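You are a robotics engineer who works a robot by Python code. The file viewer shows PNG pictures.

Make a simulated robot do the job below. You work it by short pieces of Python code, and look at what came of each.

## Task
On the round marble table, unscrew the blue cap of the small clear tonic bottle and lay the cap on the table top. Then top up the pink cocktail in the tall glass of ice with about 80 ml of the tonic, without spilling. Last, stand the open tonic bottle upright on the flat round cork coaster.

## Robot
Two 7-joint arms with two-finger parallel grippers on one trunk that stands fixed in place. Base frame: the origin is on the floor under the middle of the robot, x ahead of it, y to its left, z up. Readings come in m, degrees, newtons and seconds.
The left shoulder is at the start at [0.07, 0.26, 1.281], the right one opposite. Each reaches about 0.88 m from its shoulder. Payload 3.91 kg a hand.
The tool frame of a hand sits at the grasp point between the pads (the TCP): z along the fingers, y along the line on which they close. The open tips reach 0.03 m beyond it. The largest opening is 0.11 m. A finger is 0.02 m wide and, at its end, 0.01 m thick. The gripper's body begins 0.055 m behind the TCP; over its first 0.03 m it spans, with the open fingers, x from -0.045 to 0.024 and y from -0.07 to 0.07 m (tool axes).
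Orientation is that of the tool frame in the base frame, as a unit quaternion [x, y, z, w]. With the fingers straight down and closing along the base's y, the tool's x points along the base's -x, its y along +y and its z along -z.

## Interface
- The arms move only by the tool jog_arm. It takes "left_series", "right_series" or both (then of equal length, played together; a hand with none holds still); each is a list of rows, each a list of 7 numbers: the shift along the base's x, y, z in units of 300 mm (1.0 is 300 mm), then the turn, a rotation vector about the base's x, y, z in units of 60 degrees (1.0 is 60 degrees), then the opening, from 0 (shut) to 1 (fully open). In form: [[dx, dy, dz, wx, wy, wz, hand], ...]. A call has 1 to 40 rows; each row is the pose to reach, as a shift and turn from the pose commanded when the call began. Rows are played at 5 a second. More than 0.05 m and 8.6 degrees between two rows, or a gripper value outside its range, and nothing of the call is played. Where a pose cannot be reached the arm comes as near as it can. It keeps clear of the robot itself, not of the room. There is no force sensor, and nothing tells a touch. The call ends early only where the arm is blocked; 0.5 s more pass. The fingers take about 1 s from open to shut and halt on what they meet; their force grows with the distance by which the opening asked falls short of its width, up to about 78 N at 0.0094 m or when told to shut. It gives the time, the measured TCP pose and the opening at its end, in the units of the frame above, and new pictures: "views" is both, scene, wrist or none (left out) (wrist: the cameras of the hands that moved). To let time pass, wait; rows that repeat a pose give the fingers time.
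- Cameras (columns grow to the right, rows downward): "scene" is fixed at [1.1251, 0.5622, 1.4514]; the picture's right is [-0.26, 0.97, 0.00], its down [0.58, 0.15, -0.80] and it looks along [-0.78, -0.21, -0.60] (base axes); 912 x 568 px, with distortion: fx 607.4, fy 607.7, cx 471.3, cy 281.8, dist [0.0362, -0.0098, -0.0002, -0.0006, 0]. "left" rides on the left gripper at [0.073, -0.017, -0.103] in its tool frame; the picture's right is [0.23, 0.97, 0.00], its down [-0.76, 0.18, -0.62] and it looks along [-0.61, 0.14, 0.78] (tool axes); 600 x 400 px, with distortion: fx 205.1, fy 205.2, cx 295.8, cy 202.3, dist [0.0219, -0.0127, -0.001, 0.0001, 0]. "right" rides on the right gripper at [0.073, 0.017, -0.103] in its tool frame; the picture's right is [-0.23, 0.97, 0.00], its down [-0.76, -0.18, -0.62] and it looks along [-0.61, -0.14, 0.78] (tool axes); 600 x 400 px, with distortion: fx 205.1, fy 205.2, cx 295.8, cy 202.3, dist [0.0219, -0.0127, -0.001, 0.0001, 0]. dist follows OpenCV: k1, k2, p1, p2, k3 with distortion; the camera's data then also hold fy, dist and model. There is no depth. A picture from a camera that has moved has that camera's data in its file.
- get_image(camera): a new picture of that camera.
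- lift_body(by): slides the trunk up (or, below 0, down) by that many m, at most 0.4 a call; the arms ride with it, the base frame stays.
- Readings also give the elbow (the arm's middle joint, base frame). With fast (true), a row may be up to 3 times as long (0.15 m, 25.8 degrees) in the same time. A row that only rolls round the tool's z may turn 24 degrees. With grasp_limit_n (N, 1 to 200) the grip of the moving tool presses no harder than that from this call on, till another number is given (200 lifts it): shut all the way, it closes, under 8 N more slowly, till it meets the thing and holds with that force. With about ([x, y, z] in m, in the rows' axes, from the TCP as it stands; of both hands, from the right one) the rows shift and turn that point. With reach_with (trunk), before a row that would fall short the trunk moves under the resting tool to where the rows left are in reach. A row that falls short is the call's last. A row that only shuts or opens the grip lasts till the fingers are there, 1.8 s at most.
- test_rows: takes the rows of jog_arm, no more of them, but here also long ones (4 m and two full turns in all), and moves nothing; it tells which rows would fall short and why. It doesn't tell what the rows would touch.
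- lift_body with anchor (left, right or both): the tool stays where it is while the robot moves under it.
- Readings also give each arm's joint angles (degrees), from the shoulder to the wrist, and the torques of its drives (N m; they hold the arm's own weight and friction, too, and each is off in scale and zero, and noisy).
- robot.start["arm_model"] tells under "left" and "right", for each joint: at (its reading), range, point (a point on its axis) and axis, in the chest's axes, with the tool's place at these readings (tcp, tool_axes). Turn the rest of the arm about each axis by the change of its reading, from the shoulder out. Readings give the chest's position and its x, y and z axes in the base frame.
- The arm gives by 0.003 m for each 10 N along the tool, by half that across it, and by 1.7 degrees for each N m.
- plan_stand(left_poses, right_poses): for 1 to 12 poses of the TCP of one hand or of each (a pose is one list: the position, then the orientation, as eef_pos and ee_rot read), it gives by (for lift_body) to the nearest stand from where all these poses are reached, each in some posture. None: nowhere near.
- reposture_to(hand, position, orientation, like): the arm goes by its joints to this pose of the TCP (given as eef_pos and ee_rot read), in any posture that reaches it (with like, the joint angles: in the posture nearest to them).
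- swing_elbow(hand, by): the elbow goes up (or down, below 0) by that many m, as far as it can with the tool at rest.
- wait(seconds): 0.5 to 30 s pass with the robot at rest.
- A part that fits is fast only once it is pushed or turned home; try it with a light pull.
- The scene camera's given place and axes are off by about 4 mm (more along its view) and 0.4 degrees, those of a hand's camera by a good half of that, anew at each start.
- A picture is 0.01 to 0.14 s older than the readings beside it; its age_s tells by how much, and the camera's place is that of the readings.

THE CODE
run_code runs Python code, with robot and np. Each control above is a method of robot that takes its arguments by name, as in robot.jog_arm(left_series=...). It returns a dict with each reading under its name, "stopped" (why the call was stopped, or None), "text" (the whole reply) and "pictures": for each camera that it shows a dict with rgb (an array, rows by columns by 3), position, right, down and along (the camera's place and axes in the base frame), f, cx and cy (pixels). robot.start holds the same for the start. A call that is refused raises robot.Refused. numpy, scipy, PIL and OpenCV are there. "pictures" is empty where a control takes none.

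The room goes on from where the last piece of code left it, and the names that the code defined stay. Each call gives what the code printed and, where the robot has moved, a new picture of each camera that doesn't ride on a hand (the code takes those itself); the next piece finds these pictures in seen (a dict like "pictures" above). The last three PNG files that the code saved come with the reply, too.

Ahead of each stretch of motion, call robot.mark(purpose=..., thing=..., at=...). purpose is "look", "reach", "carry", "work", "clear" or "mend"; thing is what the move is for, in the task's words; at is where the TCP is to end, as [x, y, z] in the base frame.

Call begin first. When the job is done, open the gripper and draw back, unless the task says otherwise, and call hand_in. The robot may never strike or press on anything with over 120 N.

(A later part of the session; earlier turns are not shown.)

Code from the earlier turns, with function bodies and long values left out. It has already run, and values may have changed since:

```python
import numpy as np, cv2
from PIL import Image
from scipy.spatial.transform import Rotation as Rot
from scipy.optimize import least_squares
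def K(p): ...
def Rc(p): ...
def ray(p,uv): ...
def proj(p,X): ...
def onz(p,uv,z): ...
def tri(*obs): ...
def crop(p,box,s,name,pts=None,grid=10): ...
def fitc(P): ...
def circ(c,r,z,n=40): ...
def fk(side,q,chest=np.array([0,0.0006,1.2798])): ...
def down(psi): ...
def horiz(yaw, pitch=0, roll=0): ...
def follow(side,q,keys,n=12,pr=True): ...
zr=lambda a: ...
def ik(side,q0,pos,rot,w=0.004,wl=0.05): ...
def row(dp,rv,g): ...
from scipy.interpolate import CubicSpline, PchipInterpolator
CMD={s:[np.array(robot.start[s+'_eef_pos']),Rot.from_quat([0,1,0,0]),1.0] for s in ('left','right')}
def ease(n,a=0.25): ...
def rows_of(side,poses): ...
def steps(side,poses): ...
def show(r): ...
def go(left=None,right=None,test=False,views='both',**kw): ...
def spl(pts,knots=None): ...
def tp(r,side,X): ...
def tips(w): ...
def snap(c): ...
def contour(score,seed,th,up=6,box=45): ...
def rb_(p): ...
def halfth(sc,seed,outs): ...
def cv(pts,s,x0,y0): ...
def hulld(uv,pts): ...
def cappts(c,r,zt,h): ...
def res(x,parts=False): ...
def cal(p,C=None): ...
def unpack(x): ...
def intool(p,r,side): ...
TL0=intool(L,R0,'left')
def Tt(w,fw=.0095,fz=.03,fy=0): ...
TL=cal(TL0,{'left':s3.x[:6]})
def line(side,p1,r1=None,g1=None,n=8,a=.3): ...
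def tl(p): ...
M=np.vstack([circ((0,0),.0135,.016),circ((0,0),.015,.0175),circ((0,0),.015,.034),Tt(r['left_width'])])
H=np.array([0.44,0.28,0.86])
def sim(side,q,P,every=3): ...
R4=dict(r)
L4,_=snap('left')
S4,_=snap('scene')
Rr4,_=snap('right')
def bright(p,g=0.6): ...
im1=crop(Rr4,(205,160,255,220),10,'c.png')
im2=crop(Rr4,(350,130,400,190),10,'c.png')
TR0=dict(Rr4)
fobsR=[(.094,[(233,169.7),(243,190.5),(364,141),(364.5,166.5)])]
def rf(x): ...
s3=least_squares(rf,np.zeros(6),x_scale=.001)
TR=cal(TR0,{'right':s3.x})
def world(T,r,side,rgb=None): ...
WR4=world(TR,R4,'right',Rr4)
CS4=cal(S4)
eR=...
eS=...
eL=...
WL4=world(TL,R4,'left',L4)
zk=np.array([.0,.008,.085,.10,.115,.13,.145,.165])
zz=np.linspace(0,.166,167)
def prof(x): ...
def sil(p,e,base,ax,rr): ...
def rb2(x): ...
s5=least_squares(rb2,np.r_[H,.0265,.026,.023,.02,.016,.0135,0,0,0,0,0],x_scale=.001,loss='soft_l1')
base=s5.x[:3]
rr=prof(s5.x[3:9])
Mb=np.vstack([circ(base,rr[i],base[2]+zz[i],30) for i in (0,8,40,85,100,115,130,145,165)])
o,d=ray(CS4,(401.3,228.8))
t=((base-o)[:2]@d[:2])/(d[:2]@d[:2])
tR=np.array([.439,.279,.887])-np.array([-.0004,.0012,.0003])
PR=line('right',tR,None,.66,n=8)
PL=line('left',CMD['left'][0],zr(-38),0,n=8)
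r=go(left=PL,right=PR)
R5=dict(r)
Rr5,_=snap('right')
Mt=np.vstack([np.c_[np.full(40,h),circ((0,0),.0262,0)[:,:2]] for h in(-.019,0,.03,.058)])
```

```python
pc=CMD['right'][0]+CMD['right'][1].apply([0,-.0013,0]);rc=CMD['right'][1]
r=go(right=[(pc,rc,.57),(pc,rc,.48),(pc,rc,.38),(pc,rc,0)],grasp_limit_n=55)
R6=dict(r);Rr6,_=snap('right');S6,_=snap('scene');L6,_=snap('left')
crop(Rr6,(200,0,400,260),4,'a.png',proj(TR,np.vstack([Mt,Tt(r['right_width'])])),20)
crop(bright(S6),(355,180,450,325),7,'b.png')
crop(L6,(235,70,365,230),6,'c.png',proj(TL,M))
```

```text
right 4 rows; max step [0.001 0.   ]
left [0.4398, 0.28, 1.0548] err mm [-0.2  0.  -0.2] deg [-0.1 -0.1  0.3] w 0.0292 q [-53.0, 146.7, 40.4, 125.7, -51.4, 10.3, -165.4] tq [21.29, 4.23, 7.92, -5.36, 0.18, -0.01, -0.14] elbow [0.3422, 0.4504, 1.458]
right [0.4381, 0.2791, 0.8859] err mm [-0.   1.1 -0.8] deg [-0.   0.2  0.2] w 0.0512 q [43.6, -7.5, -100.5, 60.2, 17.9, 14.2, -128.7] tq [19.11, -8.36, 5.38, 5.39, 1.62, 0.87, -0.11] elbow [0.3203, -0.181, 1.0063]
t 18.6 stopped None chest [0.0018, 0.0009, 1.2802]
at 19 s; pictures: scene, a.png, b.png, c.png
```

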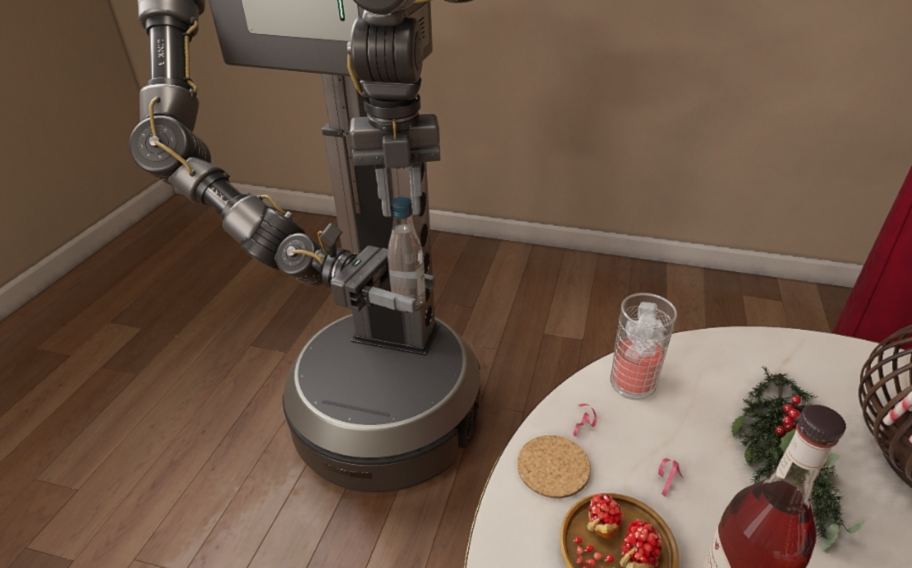

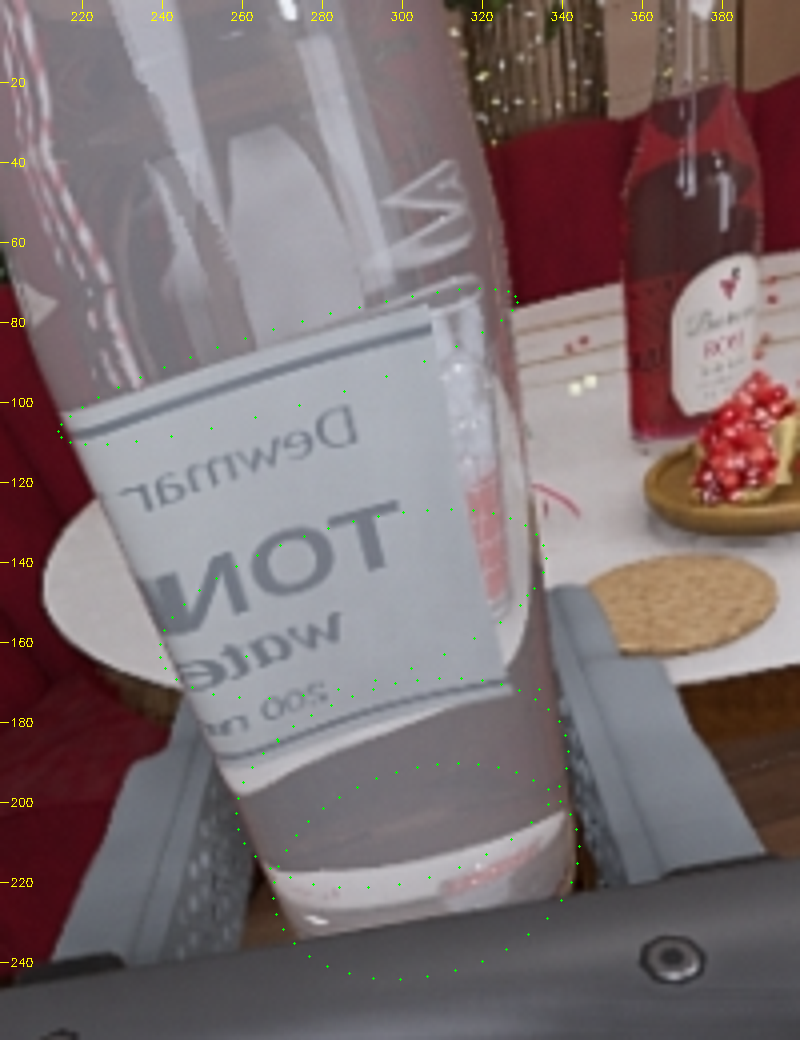

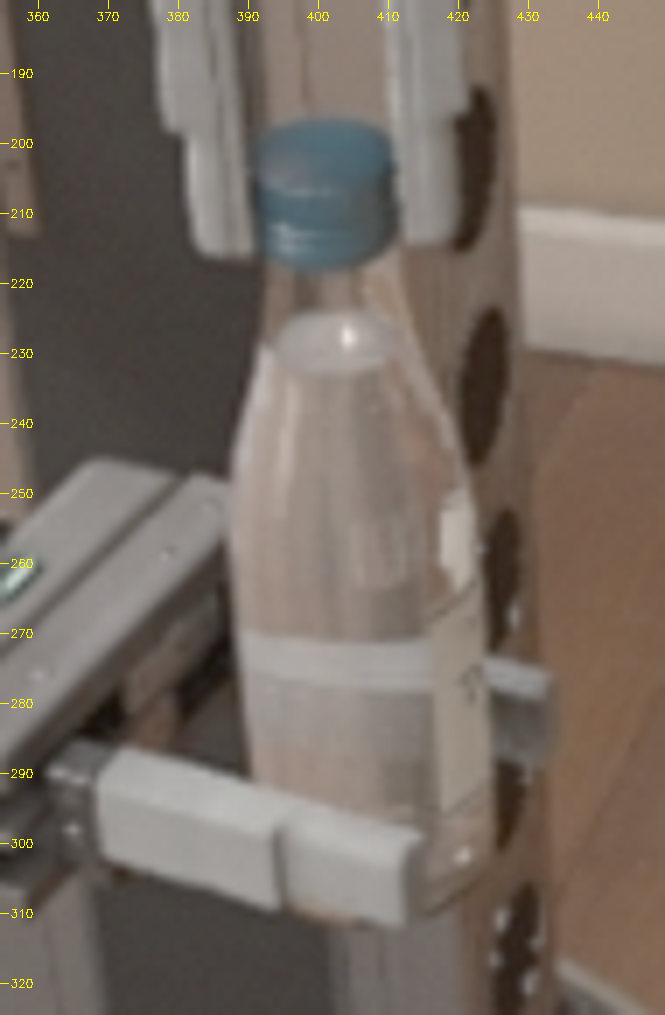

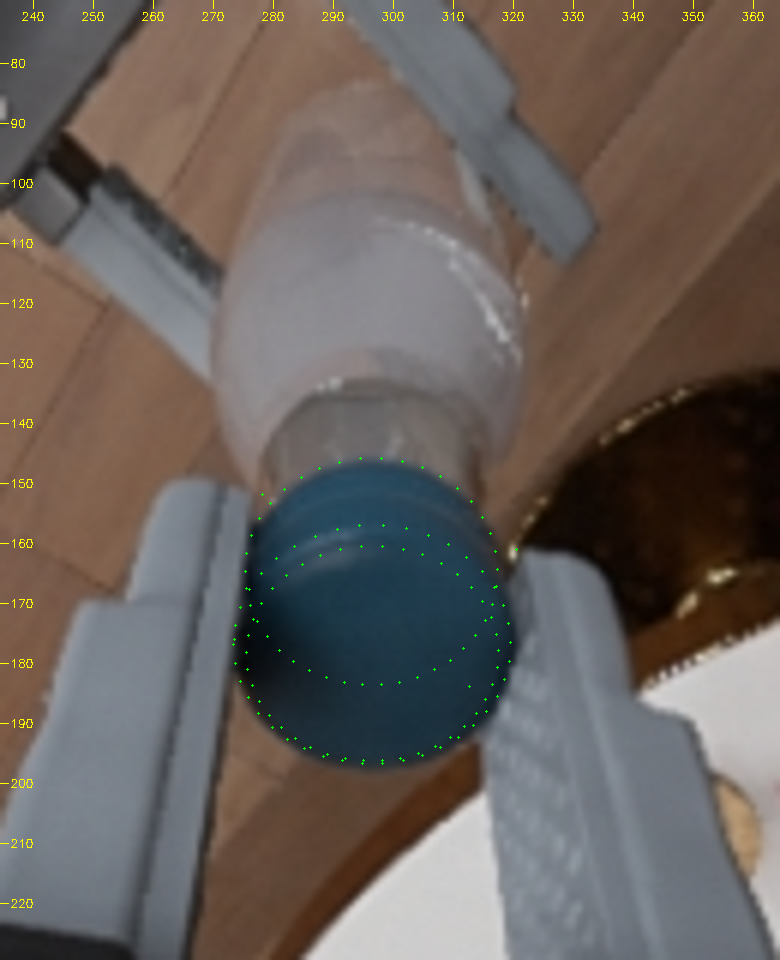

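```python
robot.mark(purpose='work',thing='blue cap: unscrew it',at=list(CMD['left'][0]+[0,0,.003]))
r=go(left=line('left',CMD['left'][0]+[0,0,.0005],zr(70),0,n=11,a=.25))
R7=dict(r);Rr7,_=snap('right');S7,_=snap('scene');L7,_=snap('left')
crop(Rr7,(200,0,400,260),4,'a.png',proj(TR,np.vstack([Mt,Tt(r['right_width'])])),20)
crop(bright(S7),(355,180,450,325),7,'b.png')
crop(L7,(235,70,365,230),6,'c.png',proj(TL,M))
```

```text
left 11 rows; max step [0.    7.777]
left [0.4393, 0.2798, 1.0552] err mm [-0.7 -0.2 -0.3] deg [0.2 0.3 0.7] w 0.0291 q [-54.2, 145.7, 42.9, 125.6, -53.9, 10.4, -95.0] tq [22.06, 3.48, 8.13, -4.98, 0.41, -0.17, -0.12] elbow [0.3456, 0.4565, 1.4526]
right [0.438, 0.2777, 0.8869] err mm [-0.1 -0.3  0.2] deg [0.3 0.1 0.1] w 0.0512 q [43.4, -7.6, -100.4, 59.7, 18.0, 14.9, -128.6] tq [18.94, -9.05, 4.76, 5.65, 1.44, 0.63, -0.19] elbow [0.3201, -0.1811, 1.0073]
t 21.1 stopped None chest [0.0019, 0.0009, 1.2806]
at 21 s; pictures: scene, a.png, b.png, c.png
```

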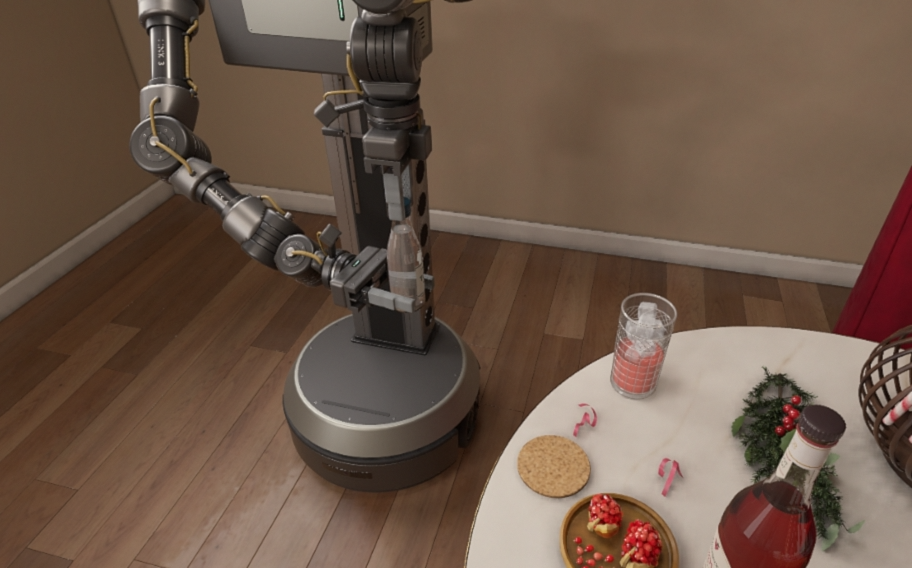

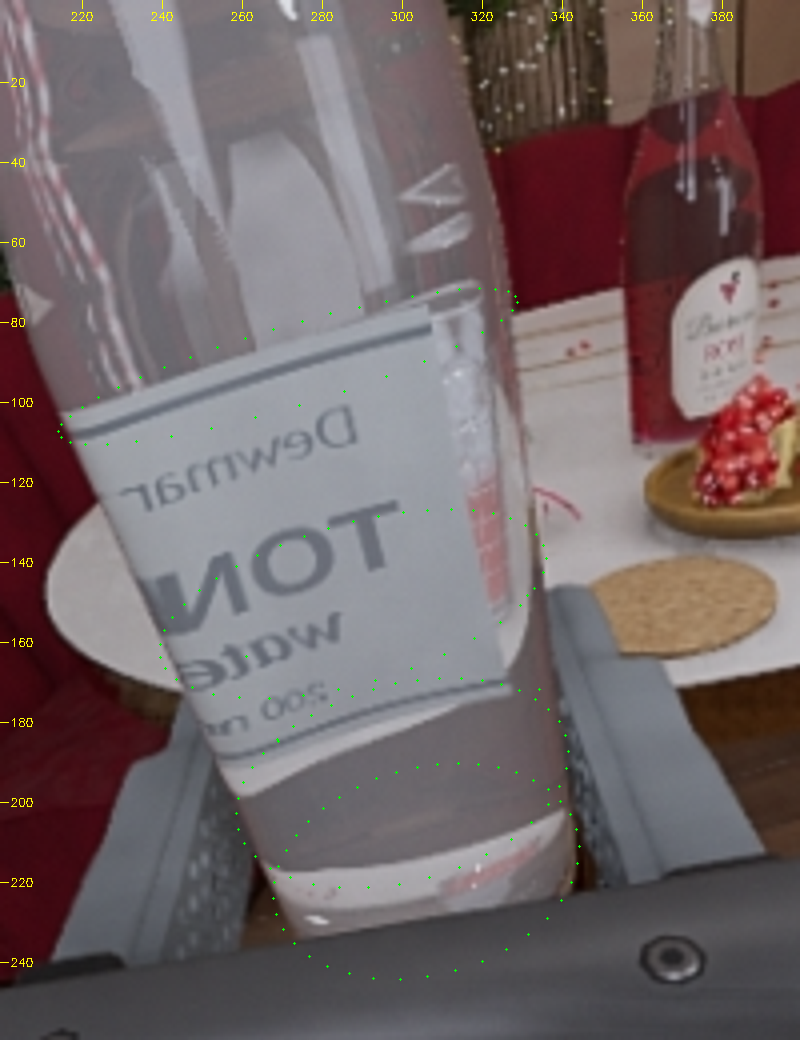

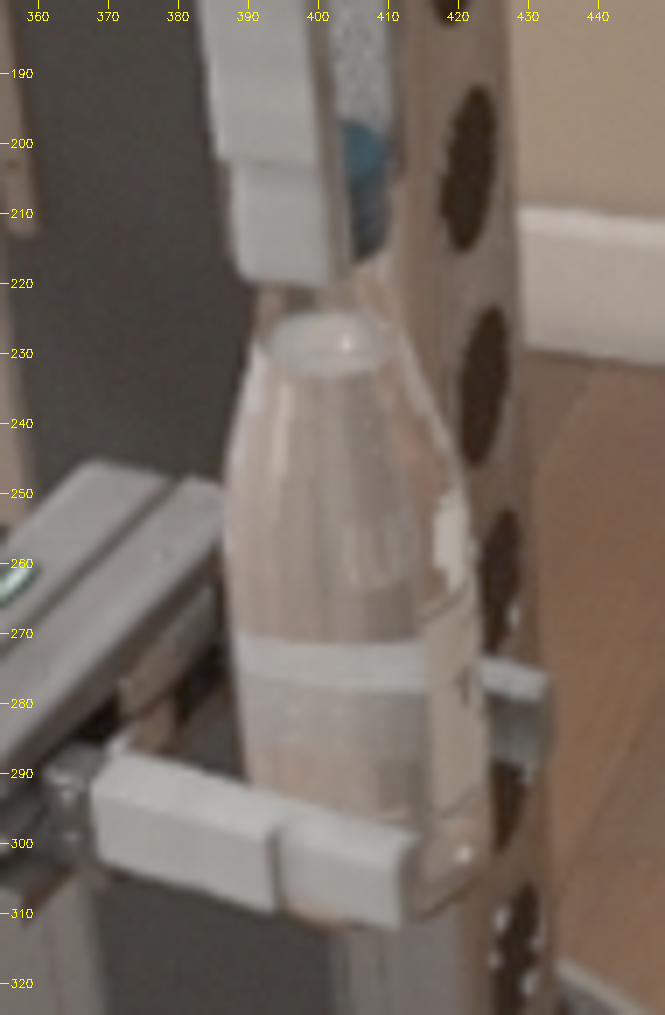

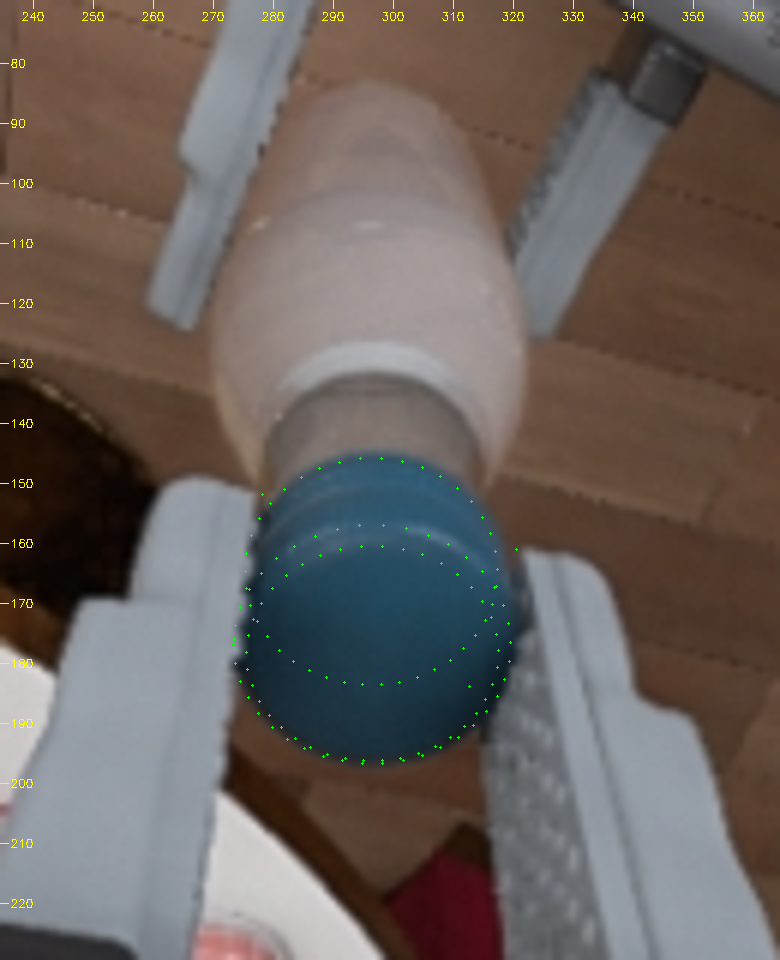

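```python
PL=line('left',CMD['left'][0]+[0,0,.0027],zr(260),0,n=35,a=.12)
go(left=PL,test=True)
r=go(left=PL)
R8=dict(r);Rr8,_=snap('right');S8,_=snap('scene');L8,_=snap('left')
crop(Rr8,(200,0,400,260),4,'a.png',proj(TR,np.vstack([Mt,Tt(r['right_width'])])),20)
crop(bright(S8),(355,180,450,325),7,'b.png')
crop(L8,(235,70,365,230),6,'c.png',proj(TL,M))
```

```text
left 35 rows; max step [0.    8.138]
every row is in reach
left 35 rows; max step [0.    8.138]
left [0.4401, 0.2812, 1.0598] err mm [0.1 1.2 1.6] deg [0.  0.1 1. ] w 0.0291 q [-57.8, 142.5, 50.2, 125.4, -60.6, 10.2, 164.5] tq [20.12, 3.37, 7.87, -4.76, -0.12, 0.01, -0.19] elbow [0.345, 0.4699, 1.4307]
right [0.4385, 0.2784, 0.8857] err mm [ 0.4  0.4 -1. ] deg [-0.1 -0.1  0.3] w 0.0512 q [43.4, -7.7, -100.6, 59.5, 17.9, 14.6, -128.8] tq [19.76, -9.1, 6.68, 6.12, 2.31, 1.05, -0.03] elbow [0.3241, -0.1795, 1.01]
t 28.5 stopped None chest [0.0004, 0.0004, 1.2824]
at 28 s; pictures: scene, a.png, b.png, c.png
```

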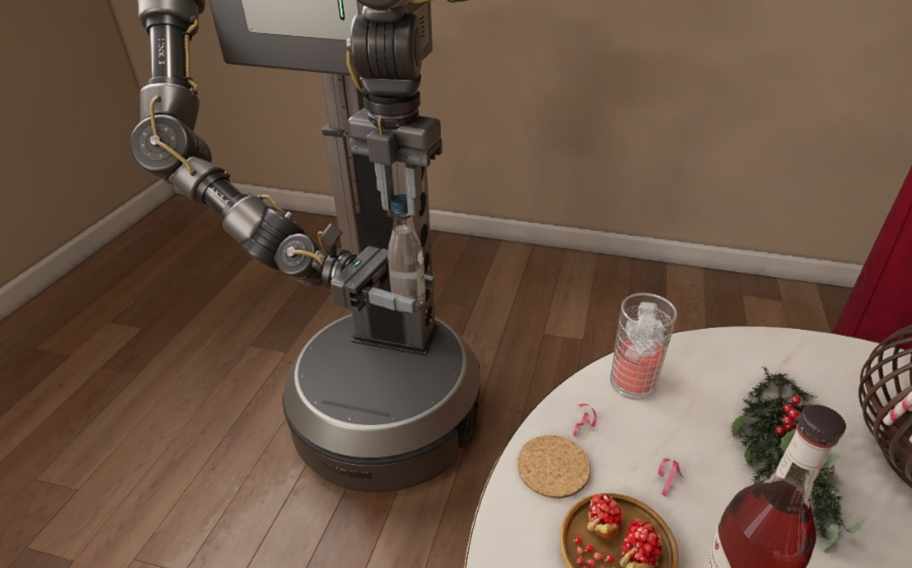

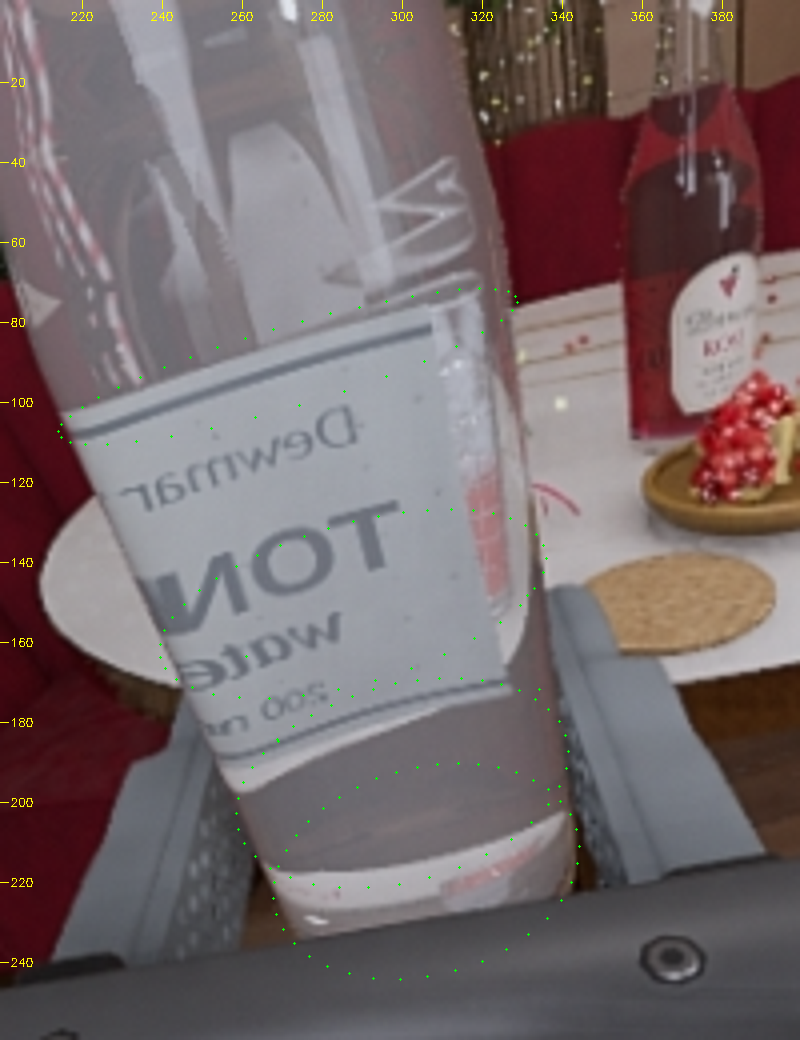

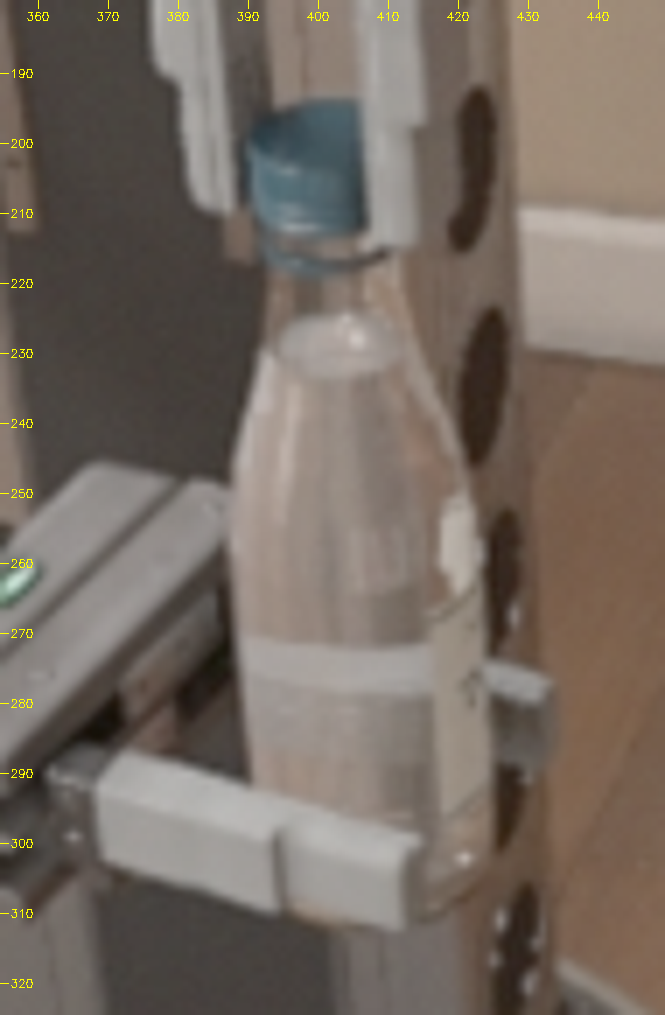

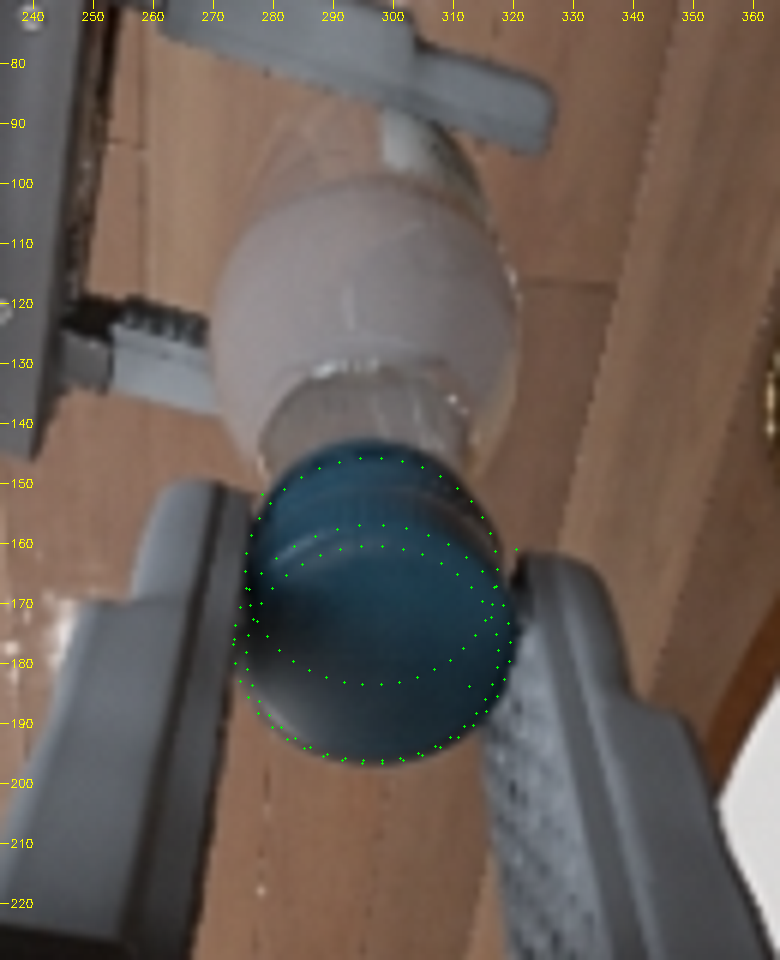

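```python
r=go(left=line('left',CMD['left'][0]+[0,0,.006],None,0,n=3))
R9=dict(r);S9,_=snap('scene');L9,_=snap('left')
crop(bright(S9),(355,180,450,325),7,'b.png')
crop(L9,(235,70,365,230),6,'c.png',proj(TL,M))
```

```text
left 3 rows; max step [0.003 0.   ]
left [0.441, 0.2806, 1.0643] err mm [1.  0.6 0.1] deg [0.  0.1 0.9] w 0.0291 q [-56.9, 142.5, 50.4, 125.5, -60.8, 11.1, 164.6] tq [19.99, 3.6, 7.82, -4.73, -0.09, 0.03, -0.18] elbow [0.3469, 0.4724, 1.4354]
right [0.4385, 0.2785, 0.8856] err mm [ 0.4  0.5 -1.1] deg [-0.1 -0.1  0.2] w 0.0512 q [43.4, -7.7, -100.6, 59.5, 17.9, 14.7, -128.8] tq [20.45, -9.36, 6.86, 6.08, 2.24, 1.15, -0.03] elbow [0.3241, -0.1795, 1.01]
t 29.5 stopped None chest [0.0006, 0.0005, 1.2824]
at 30 s; pictures: scene, b.png, c.png
```

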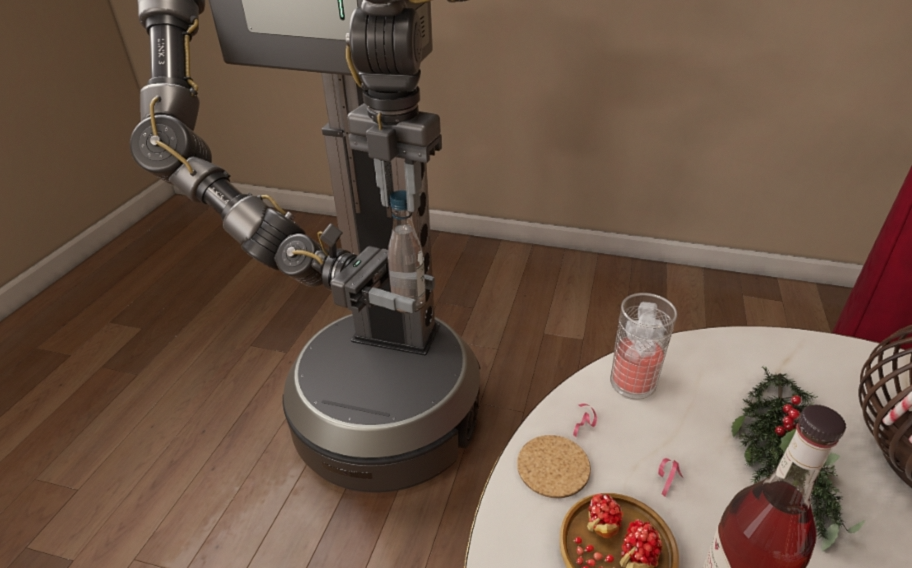

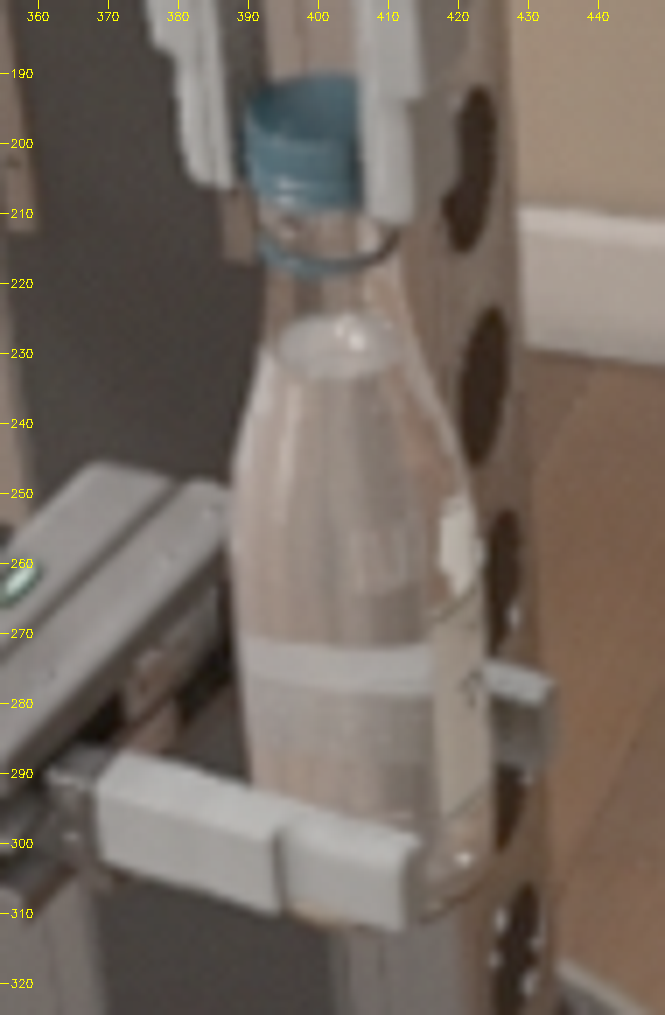

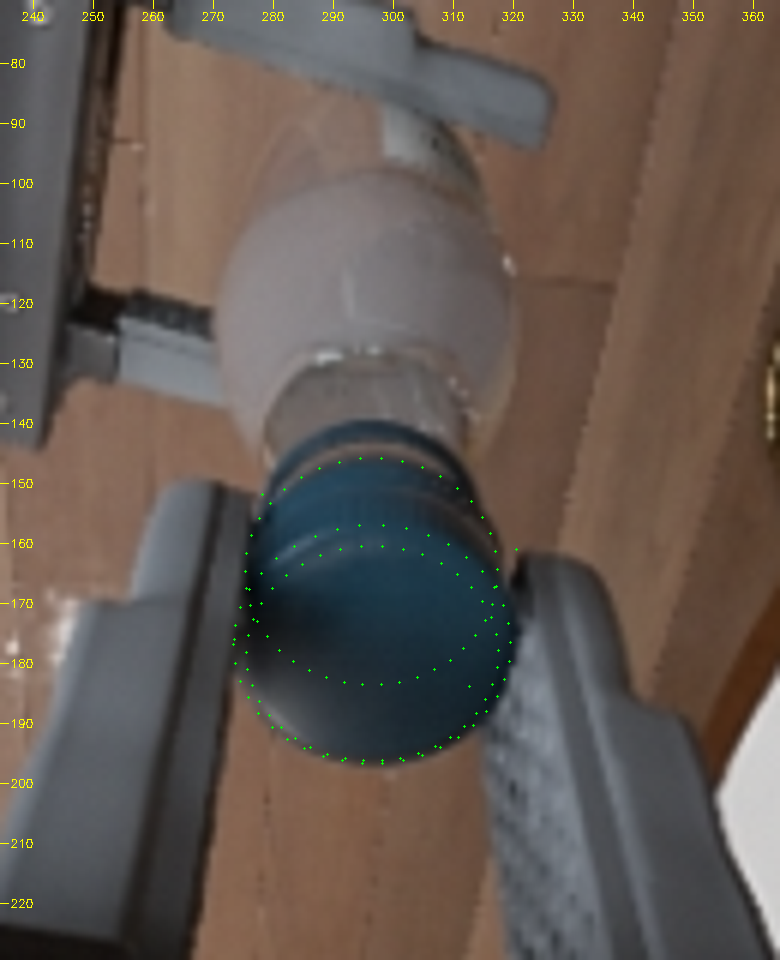

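```python
pl=CMD['left'][0];CAPS=np.array([.305,.735])
f=spl([pl,pl+[0,0,.026],[.405,.36,1.09],[.325,.55,1.04],[.305,.69,.93],[*CAPS,.85],[*CAPS,.797]],[0,.06,.19,.48,.76,.91,1])
ss=ease(26,.25)
PL=[(f(s),down(-8-122*np.clip((s-.06)/.8,0,1)),0) for s in ss]
print(np.degrees((CMD['left'][1]*down(-8).inv()).magnitude()))
for p in PL[:7]+PL[-10:]: print(np.round(p[0],3),round(np.linalg.norm(p[0][:2]-[.4106,.637]),3))
go(left=PL,test=True)
robot.mark(purpose='carry',thing='blue cap, to the table top',at=[*CAPS,.782])
r=go(left=PL)
R10=dict(r);S10,_=snap('scene');L10,_=snap('left')
crop(bright(S10),(600,230,780,410),5,'b.png')
crop(bright(S10),(355,180,450,325),7,'a.png')
Image.fromarray(L10['rgb']).resize((1200,800),Image.LANCZOS).save('c.png')
```

```text
1.749305074804934e-14
[0.44  0.28  1.067] 0.358
[0.44  0.28  1.077] 0.358
[0.44  0.28  1.089] 0.358
[0.438 0.285 1.09 ] 0.353
[0.427 0.31  1.09 ] 0.327
[0.411 0.347 1.09 ] 0.29
[0.397 0.378 1.089] 0.259
[0.307 0.66  0.963] 0.106
[0.305 0.68  0.942] 0.114
[0.305 0.698 0.92 ] 0.122
[0.305 0.717 0.895] 0.133
[0.305 0.731 0.87 ] 0.141
[0.305 0.735 0.847] 0.144
[0.305 0.735 0.826] 0.144
[0.305 0.735 0.81 ] 0.144
[0.305 0.735 0.8  ] 0.144
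[0.305 0.735 0.797] 0.144
left 26 rows; max step [0.04  7.168]
every row is in reach
left 26 rows; max step [0.04  7.168]
left [0.3045, 0.7358, 0.7982] err mm [-0.5  0.8  1.2] deg [-0.3  0.1  0.8] w 0.0291 q [11.6, 70.8, -24.0, 53.1, -69.7, -8.0, -71.6] tq [8.4, 22.25, 7.73, -1.82, 0.16, -0.13, -0.11] elbow [0.126, 0.6109, 1.1525]
right [0.4384, 0.2786, 0.8857] err mm [ 0.3  0.6 -1. ] deg [-0.2  0.1  0.2] w 0.0512 q [43.7, -7.5, -100.6, 60.3, 17.8, 14.1, -128.7] tq [19.65, -9.71, 6.62, 6.12, 2.33, 1.21, -0.09] elbow [0.3256, -0.1822, 1.0052]
t 35.1 stopped None chest [0.0009, 0.0005, 1.2782]
at 35 s; pictures: scene, b.png, a.png, c.png
```

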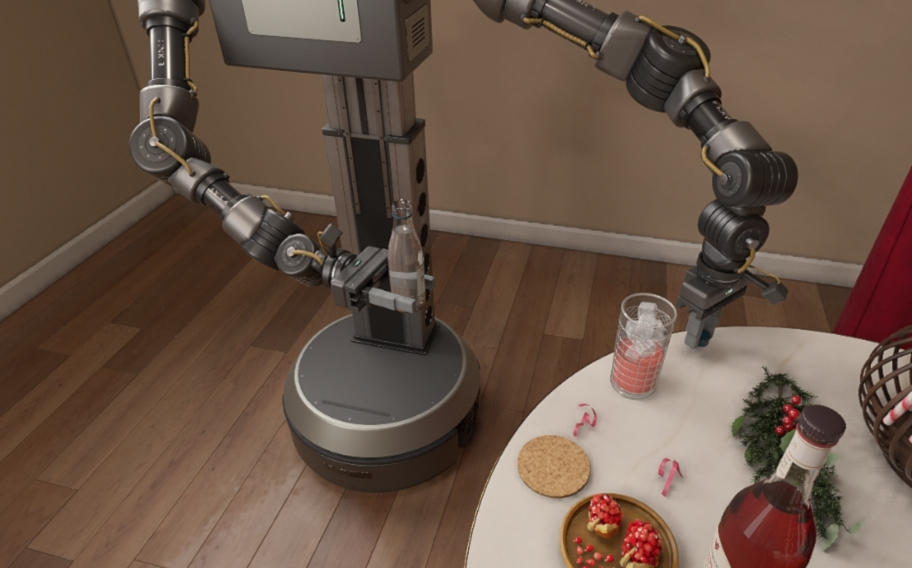

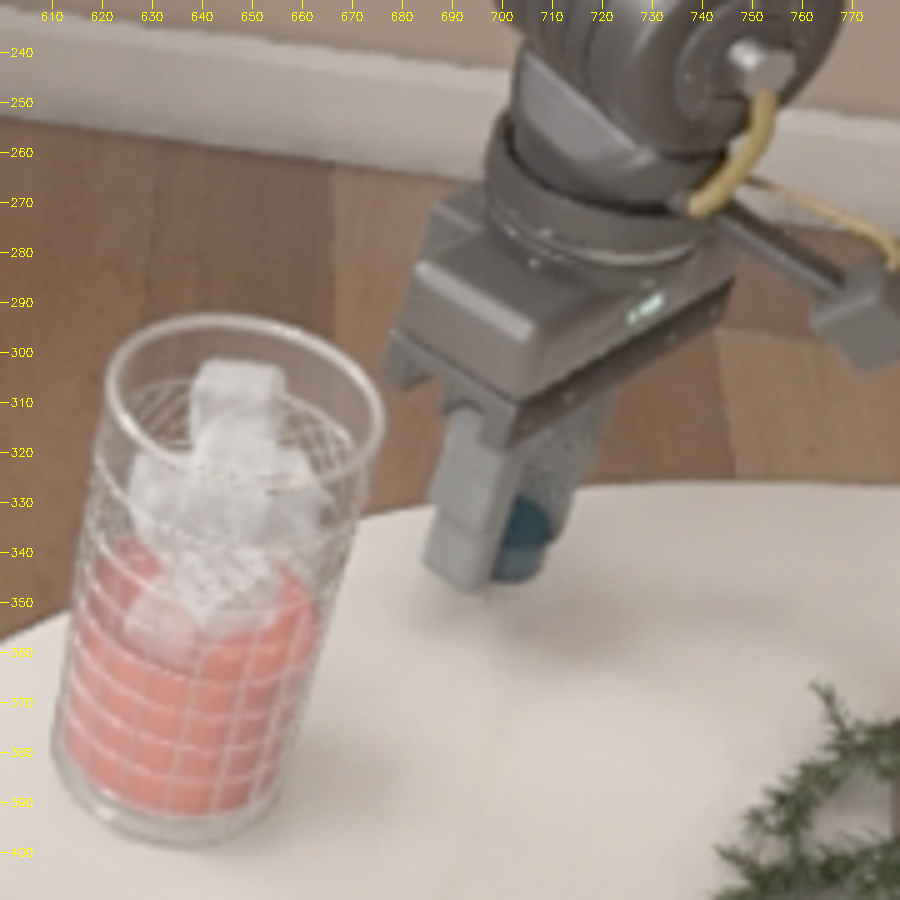

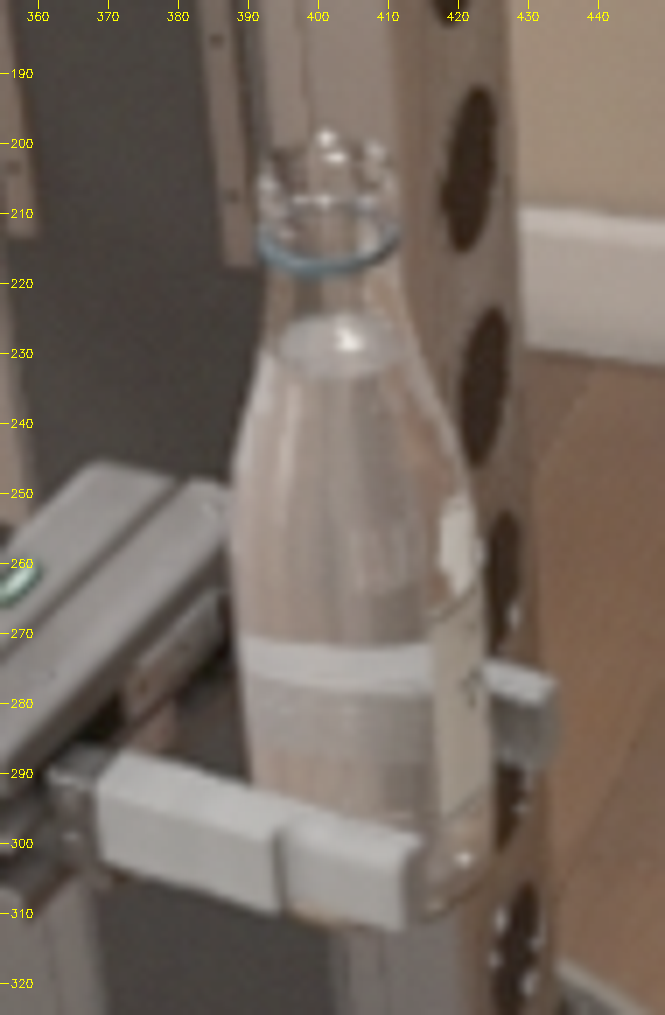

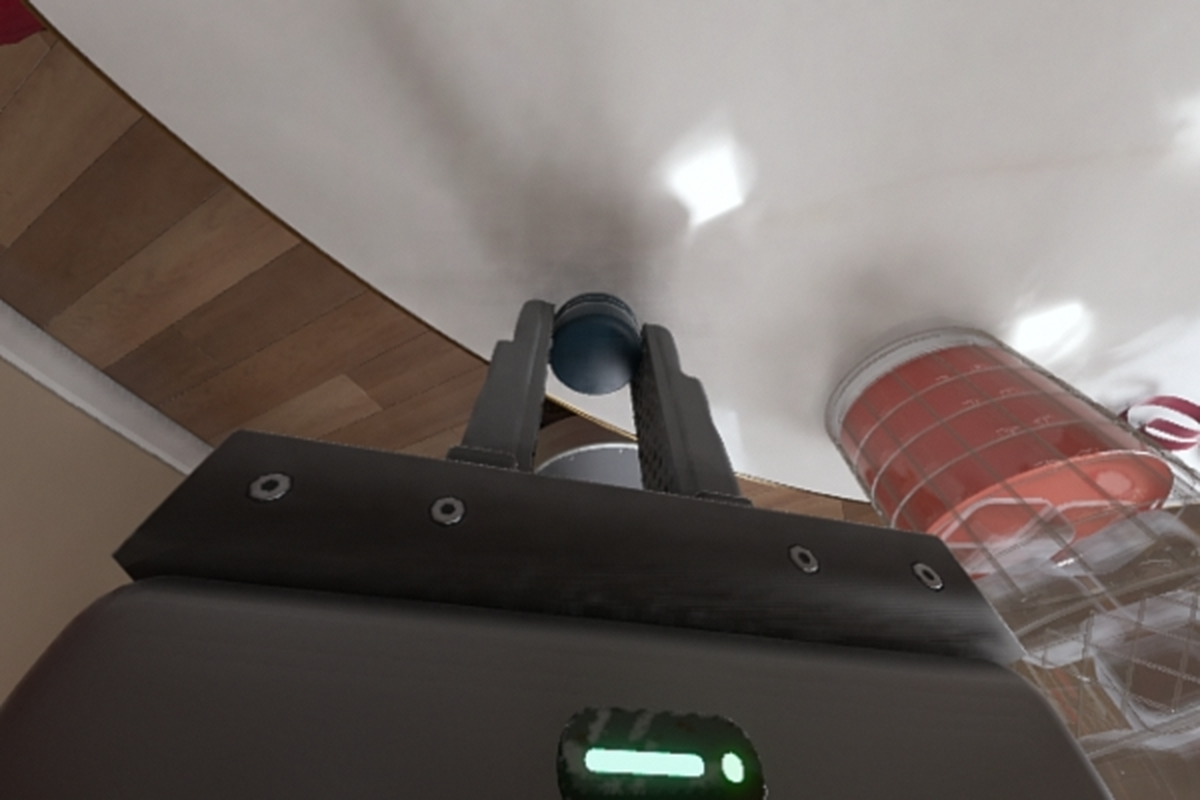

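```python
r=go(left=line('left',[*CAPS,.7812],None,0,n=4))
R11=dict(r);S11,_=snap('scene');L11,_=snap('left')
crop(bright(S11),(660,300,750,380),9,'b.png')
crop(bright(L11),(235,110,365,230),7,'c.png',proj(TL,M))
crop(L11,(400,140,600,400),4,'a.png',None,20)
```

```text
left 4 rows; max step [0.005 0.   ]
left [0.3039, 0.7371, 0.7826] err mm [-1.1  2.1  1.4] deg [-0.3  0.1  0.8] w 0.0291 q [13.4, 68.8, -25.6, 49.4, -68.3, -8.3, -74.2] tq [8.88, 21.45, 6.9, -1.72, 0.16, -0.13, -0.07] elbow [0.1304, 0.6084, 1.1389]
right [0.4384, 0.2786, 0.8857] err mm [ 0.3  0.6 -1. ] deg [-0.2 -0.   0.3] w 0.0512 q [43.7, -7.5, -100.6, 60.3, 17.8, 14.1, -128.7] tq [19.89, -9.11, 6.55, 6.18, 2.34, 1.18, -0.08] elbow [0.3256, -0.1822, 1.0052]
t 36.2 stopped None chest [0.0008, 0.0005, 1.2782]
at 36 s; pictures: scene, b.png, c.png, a.png
```

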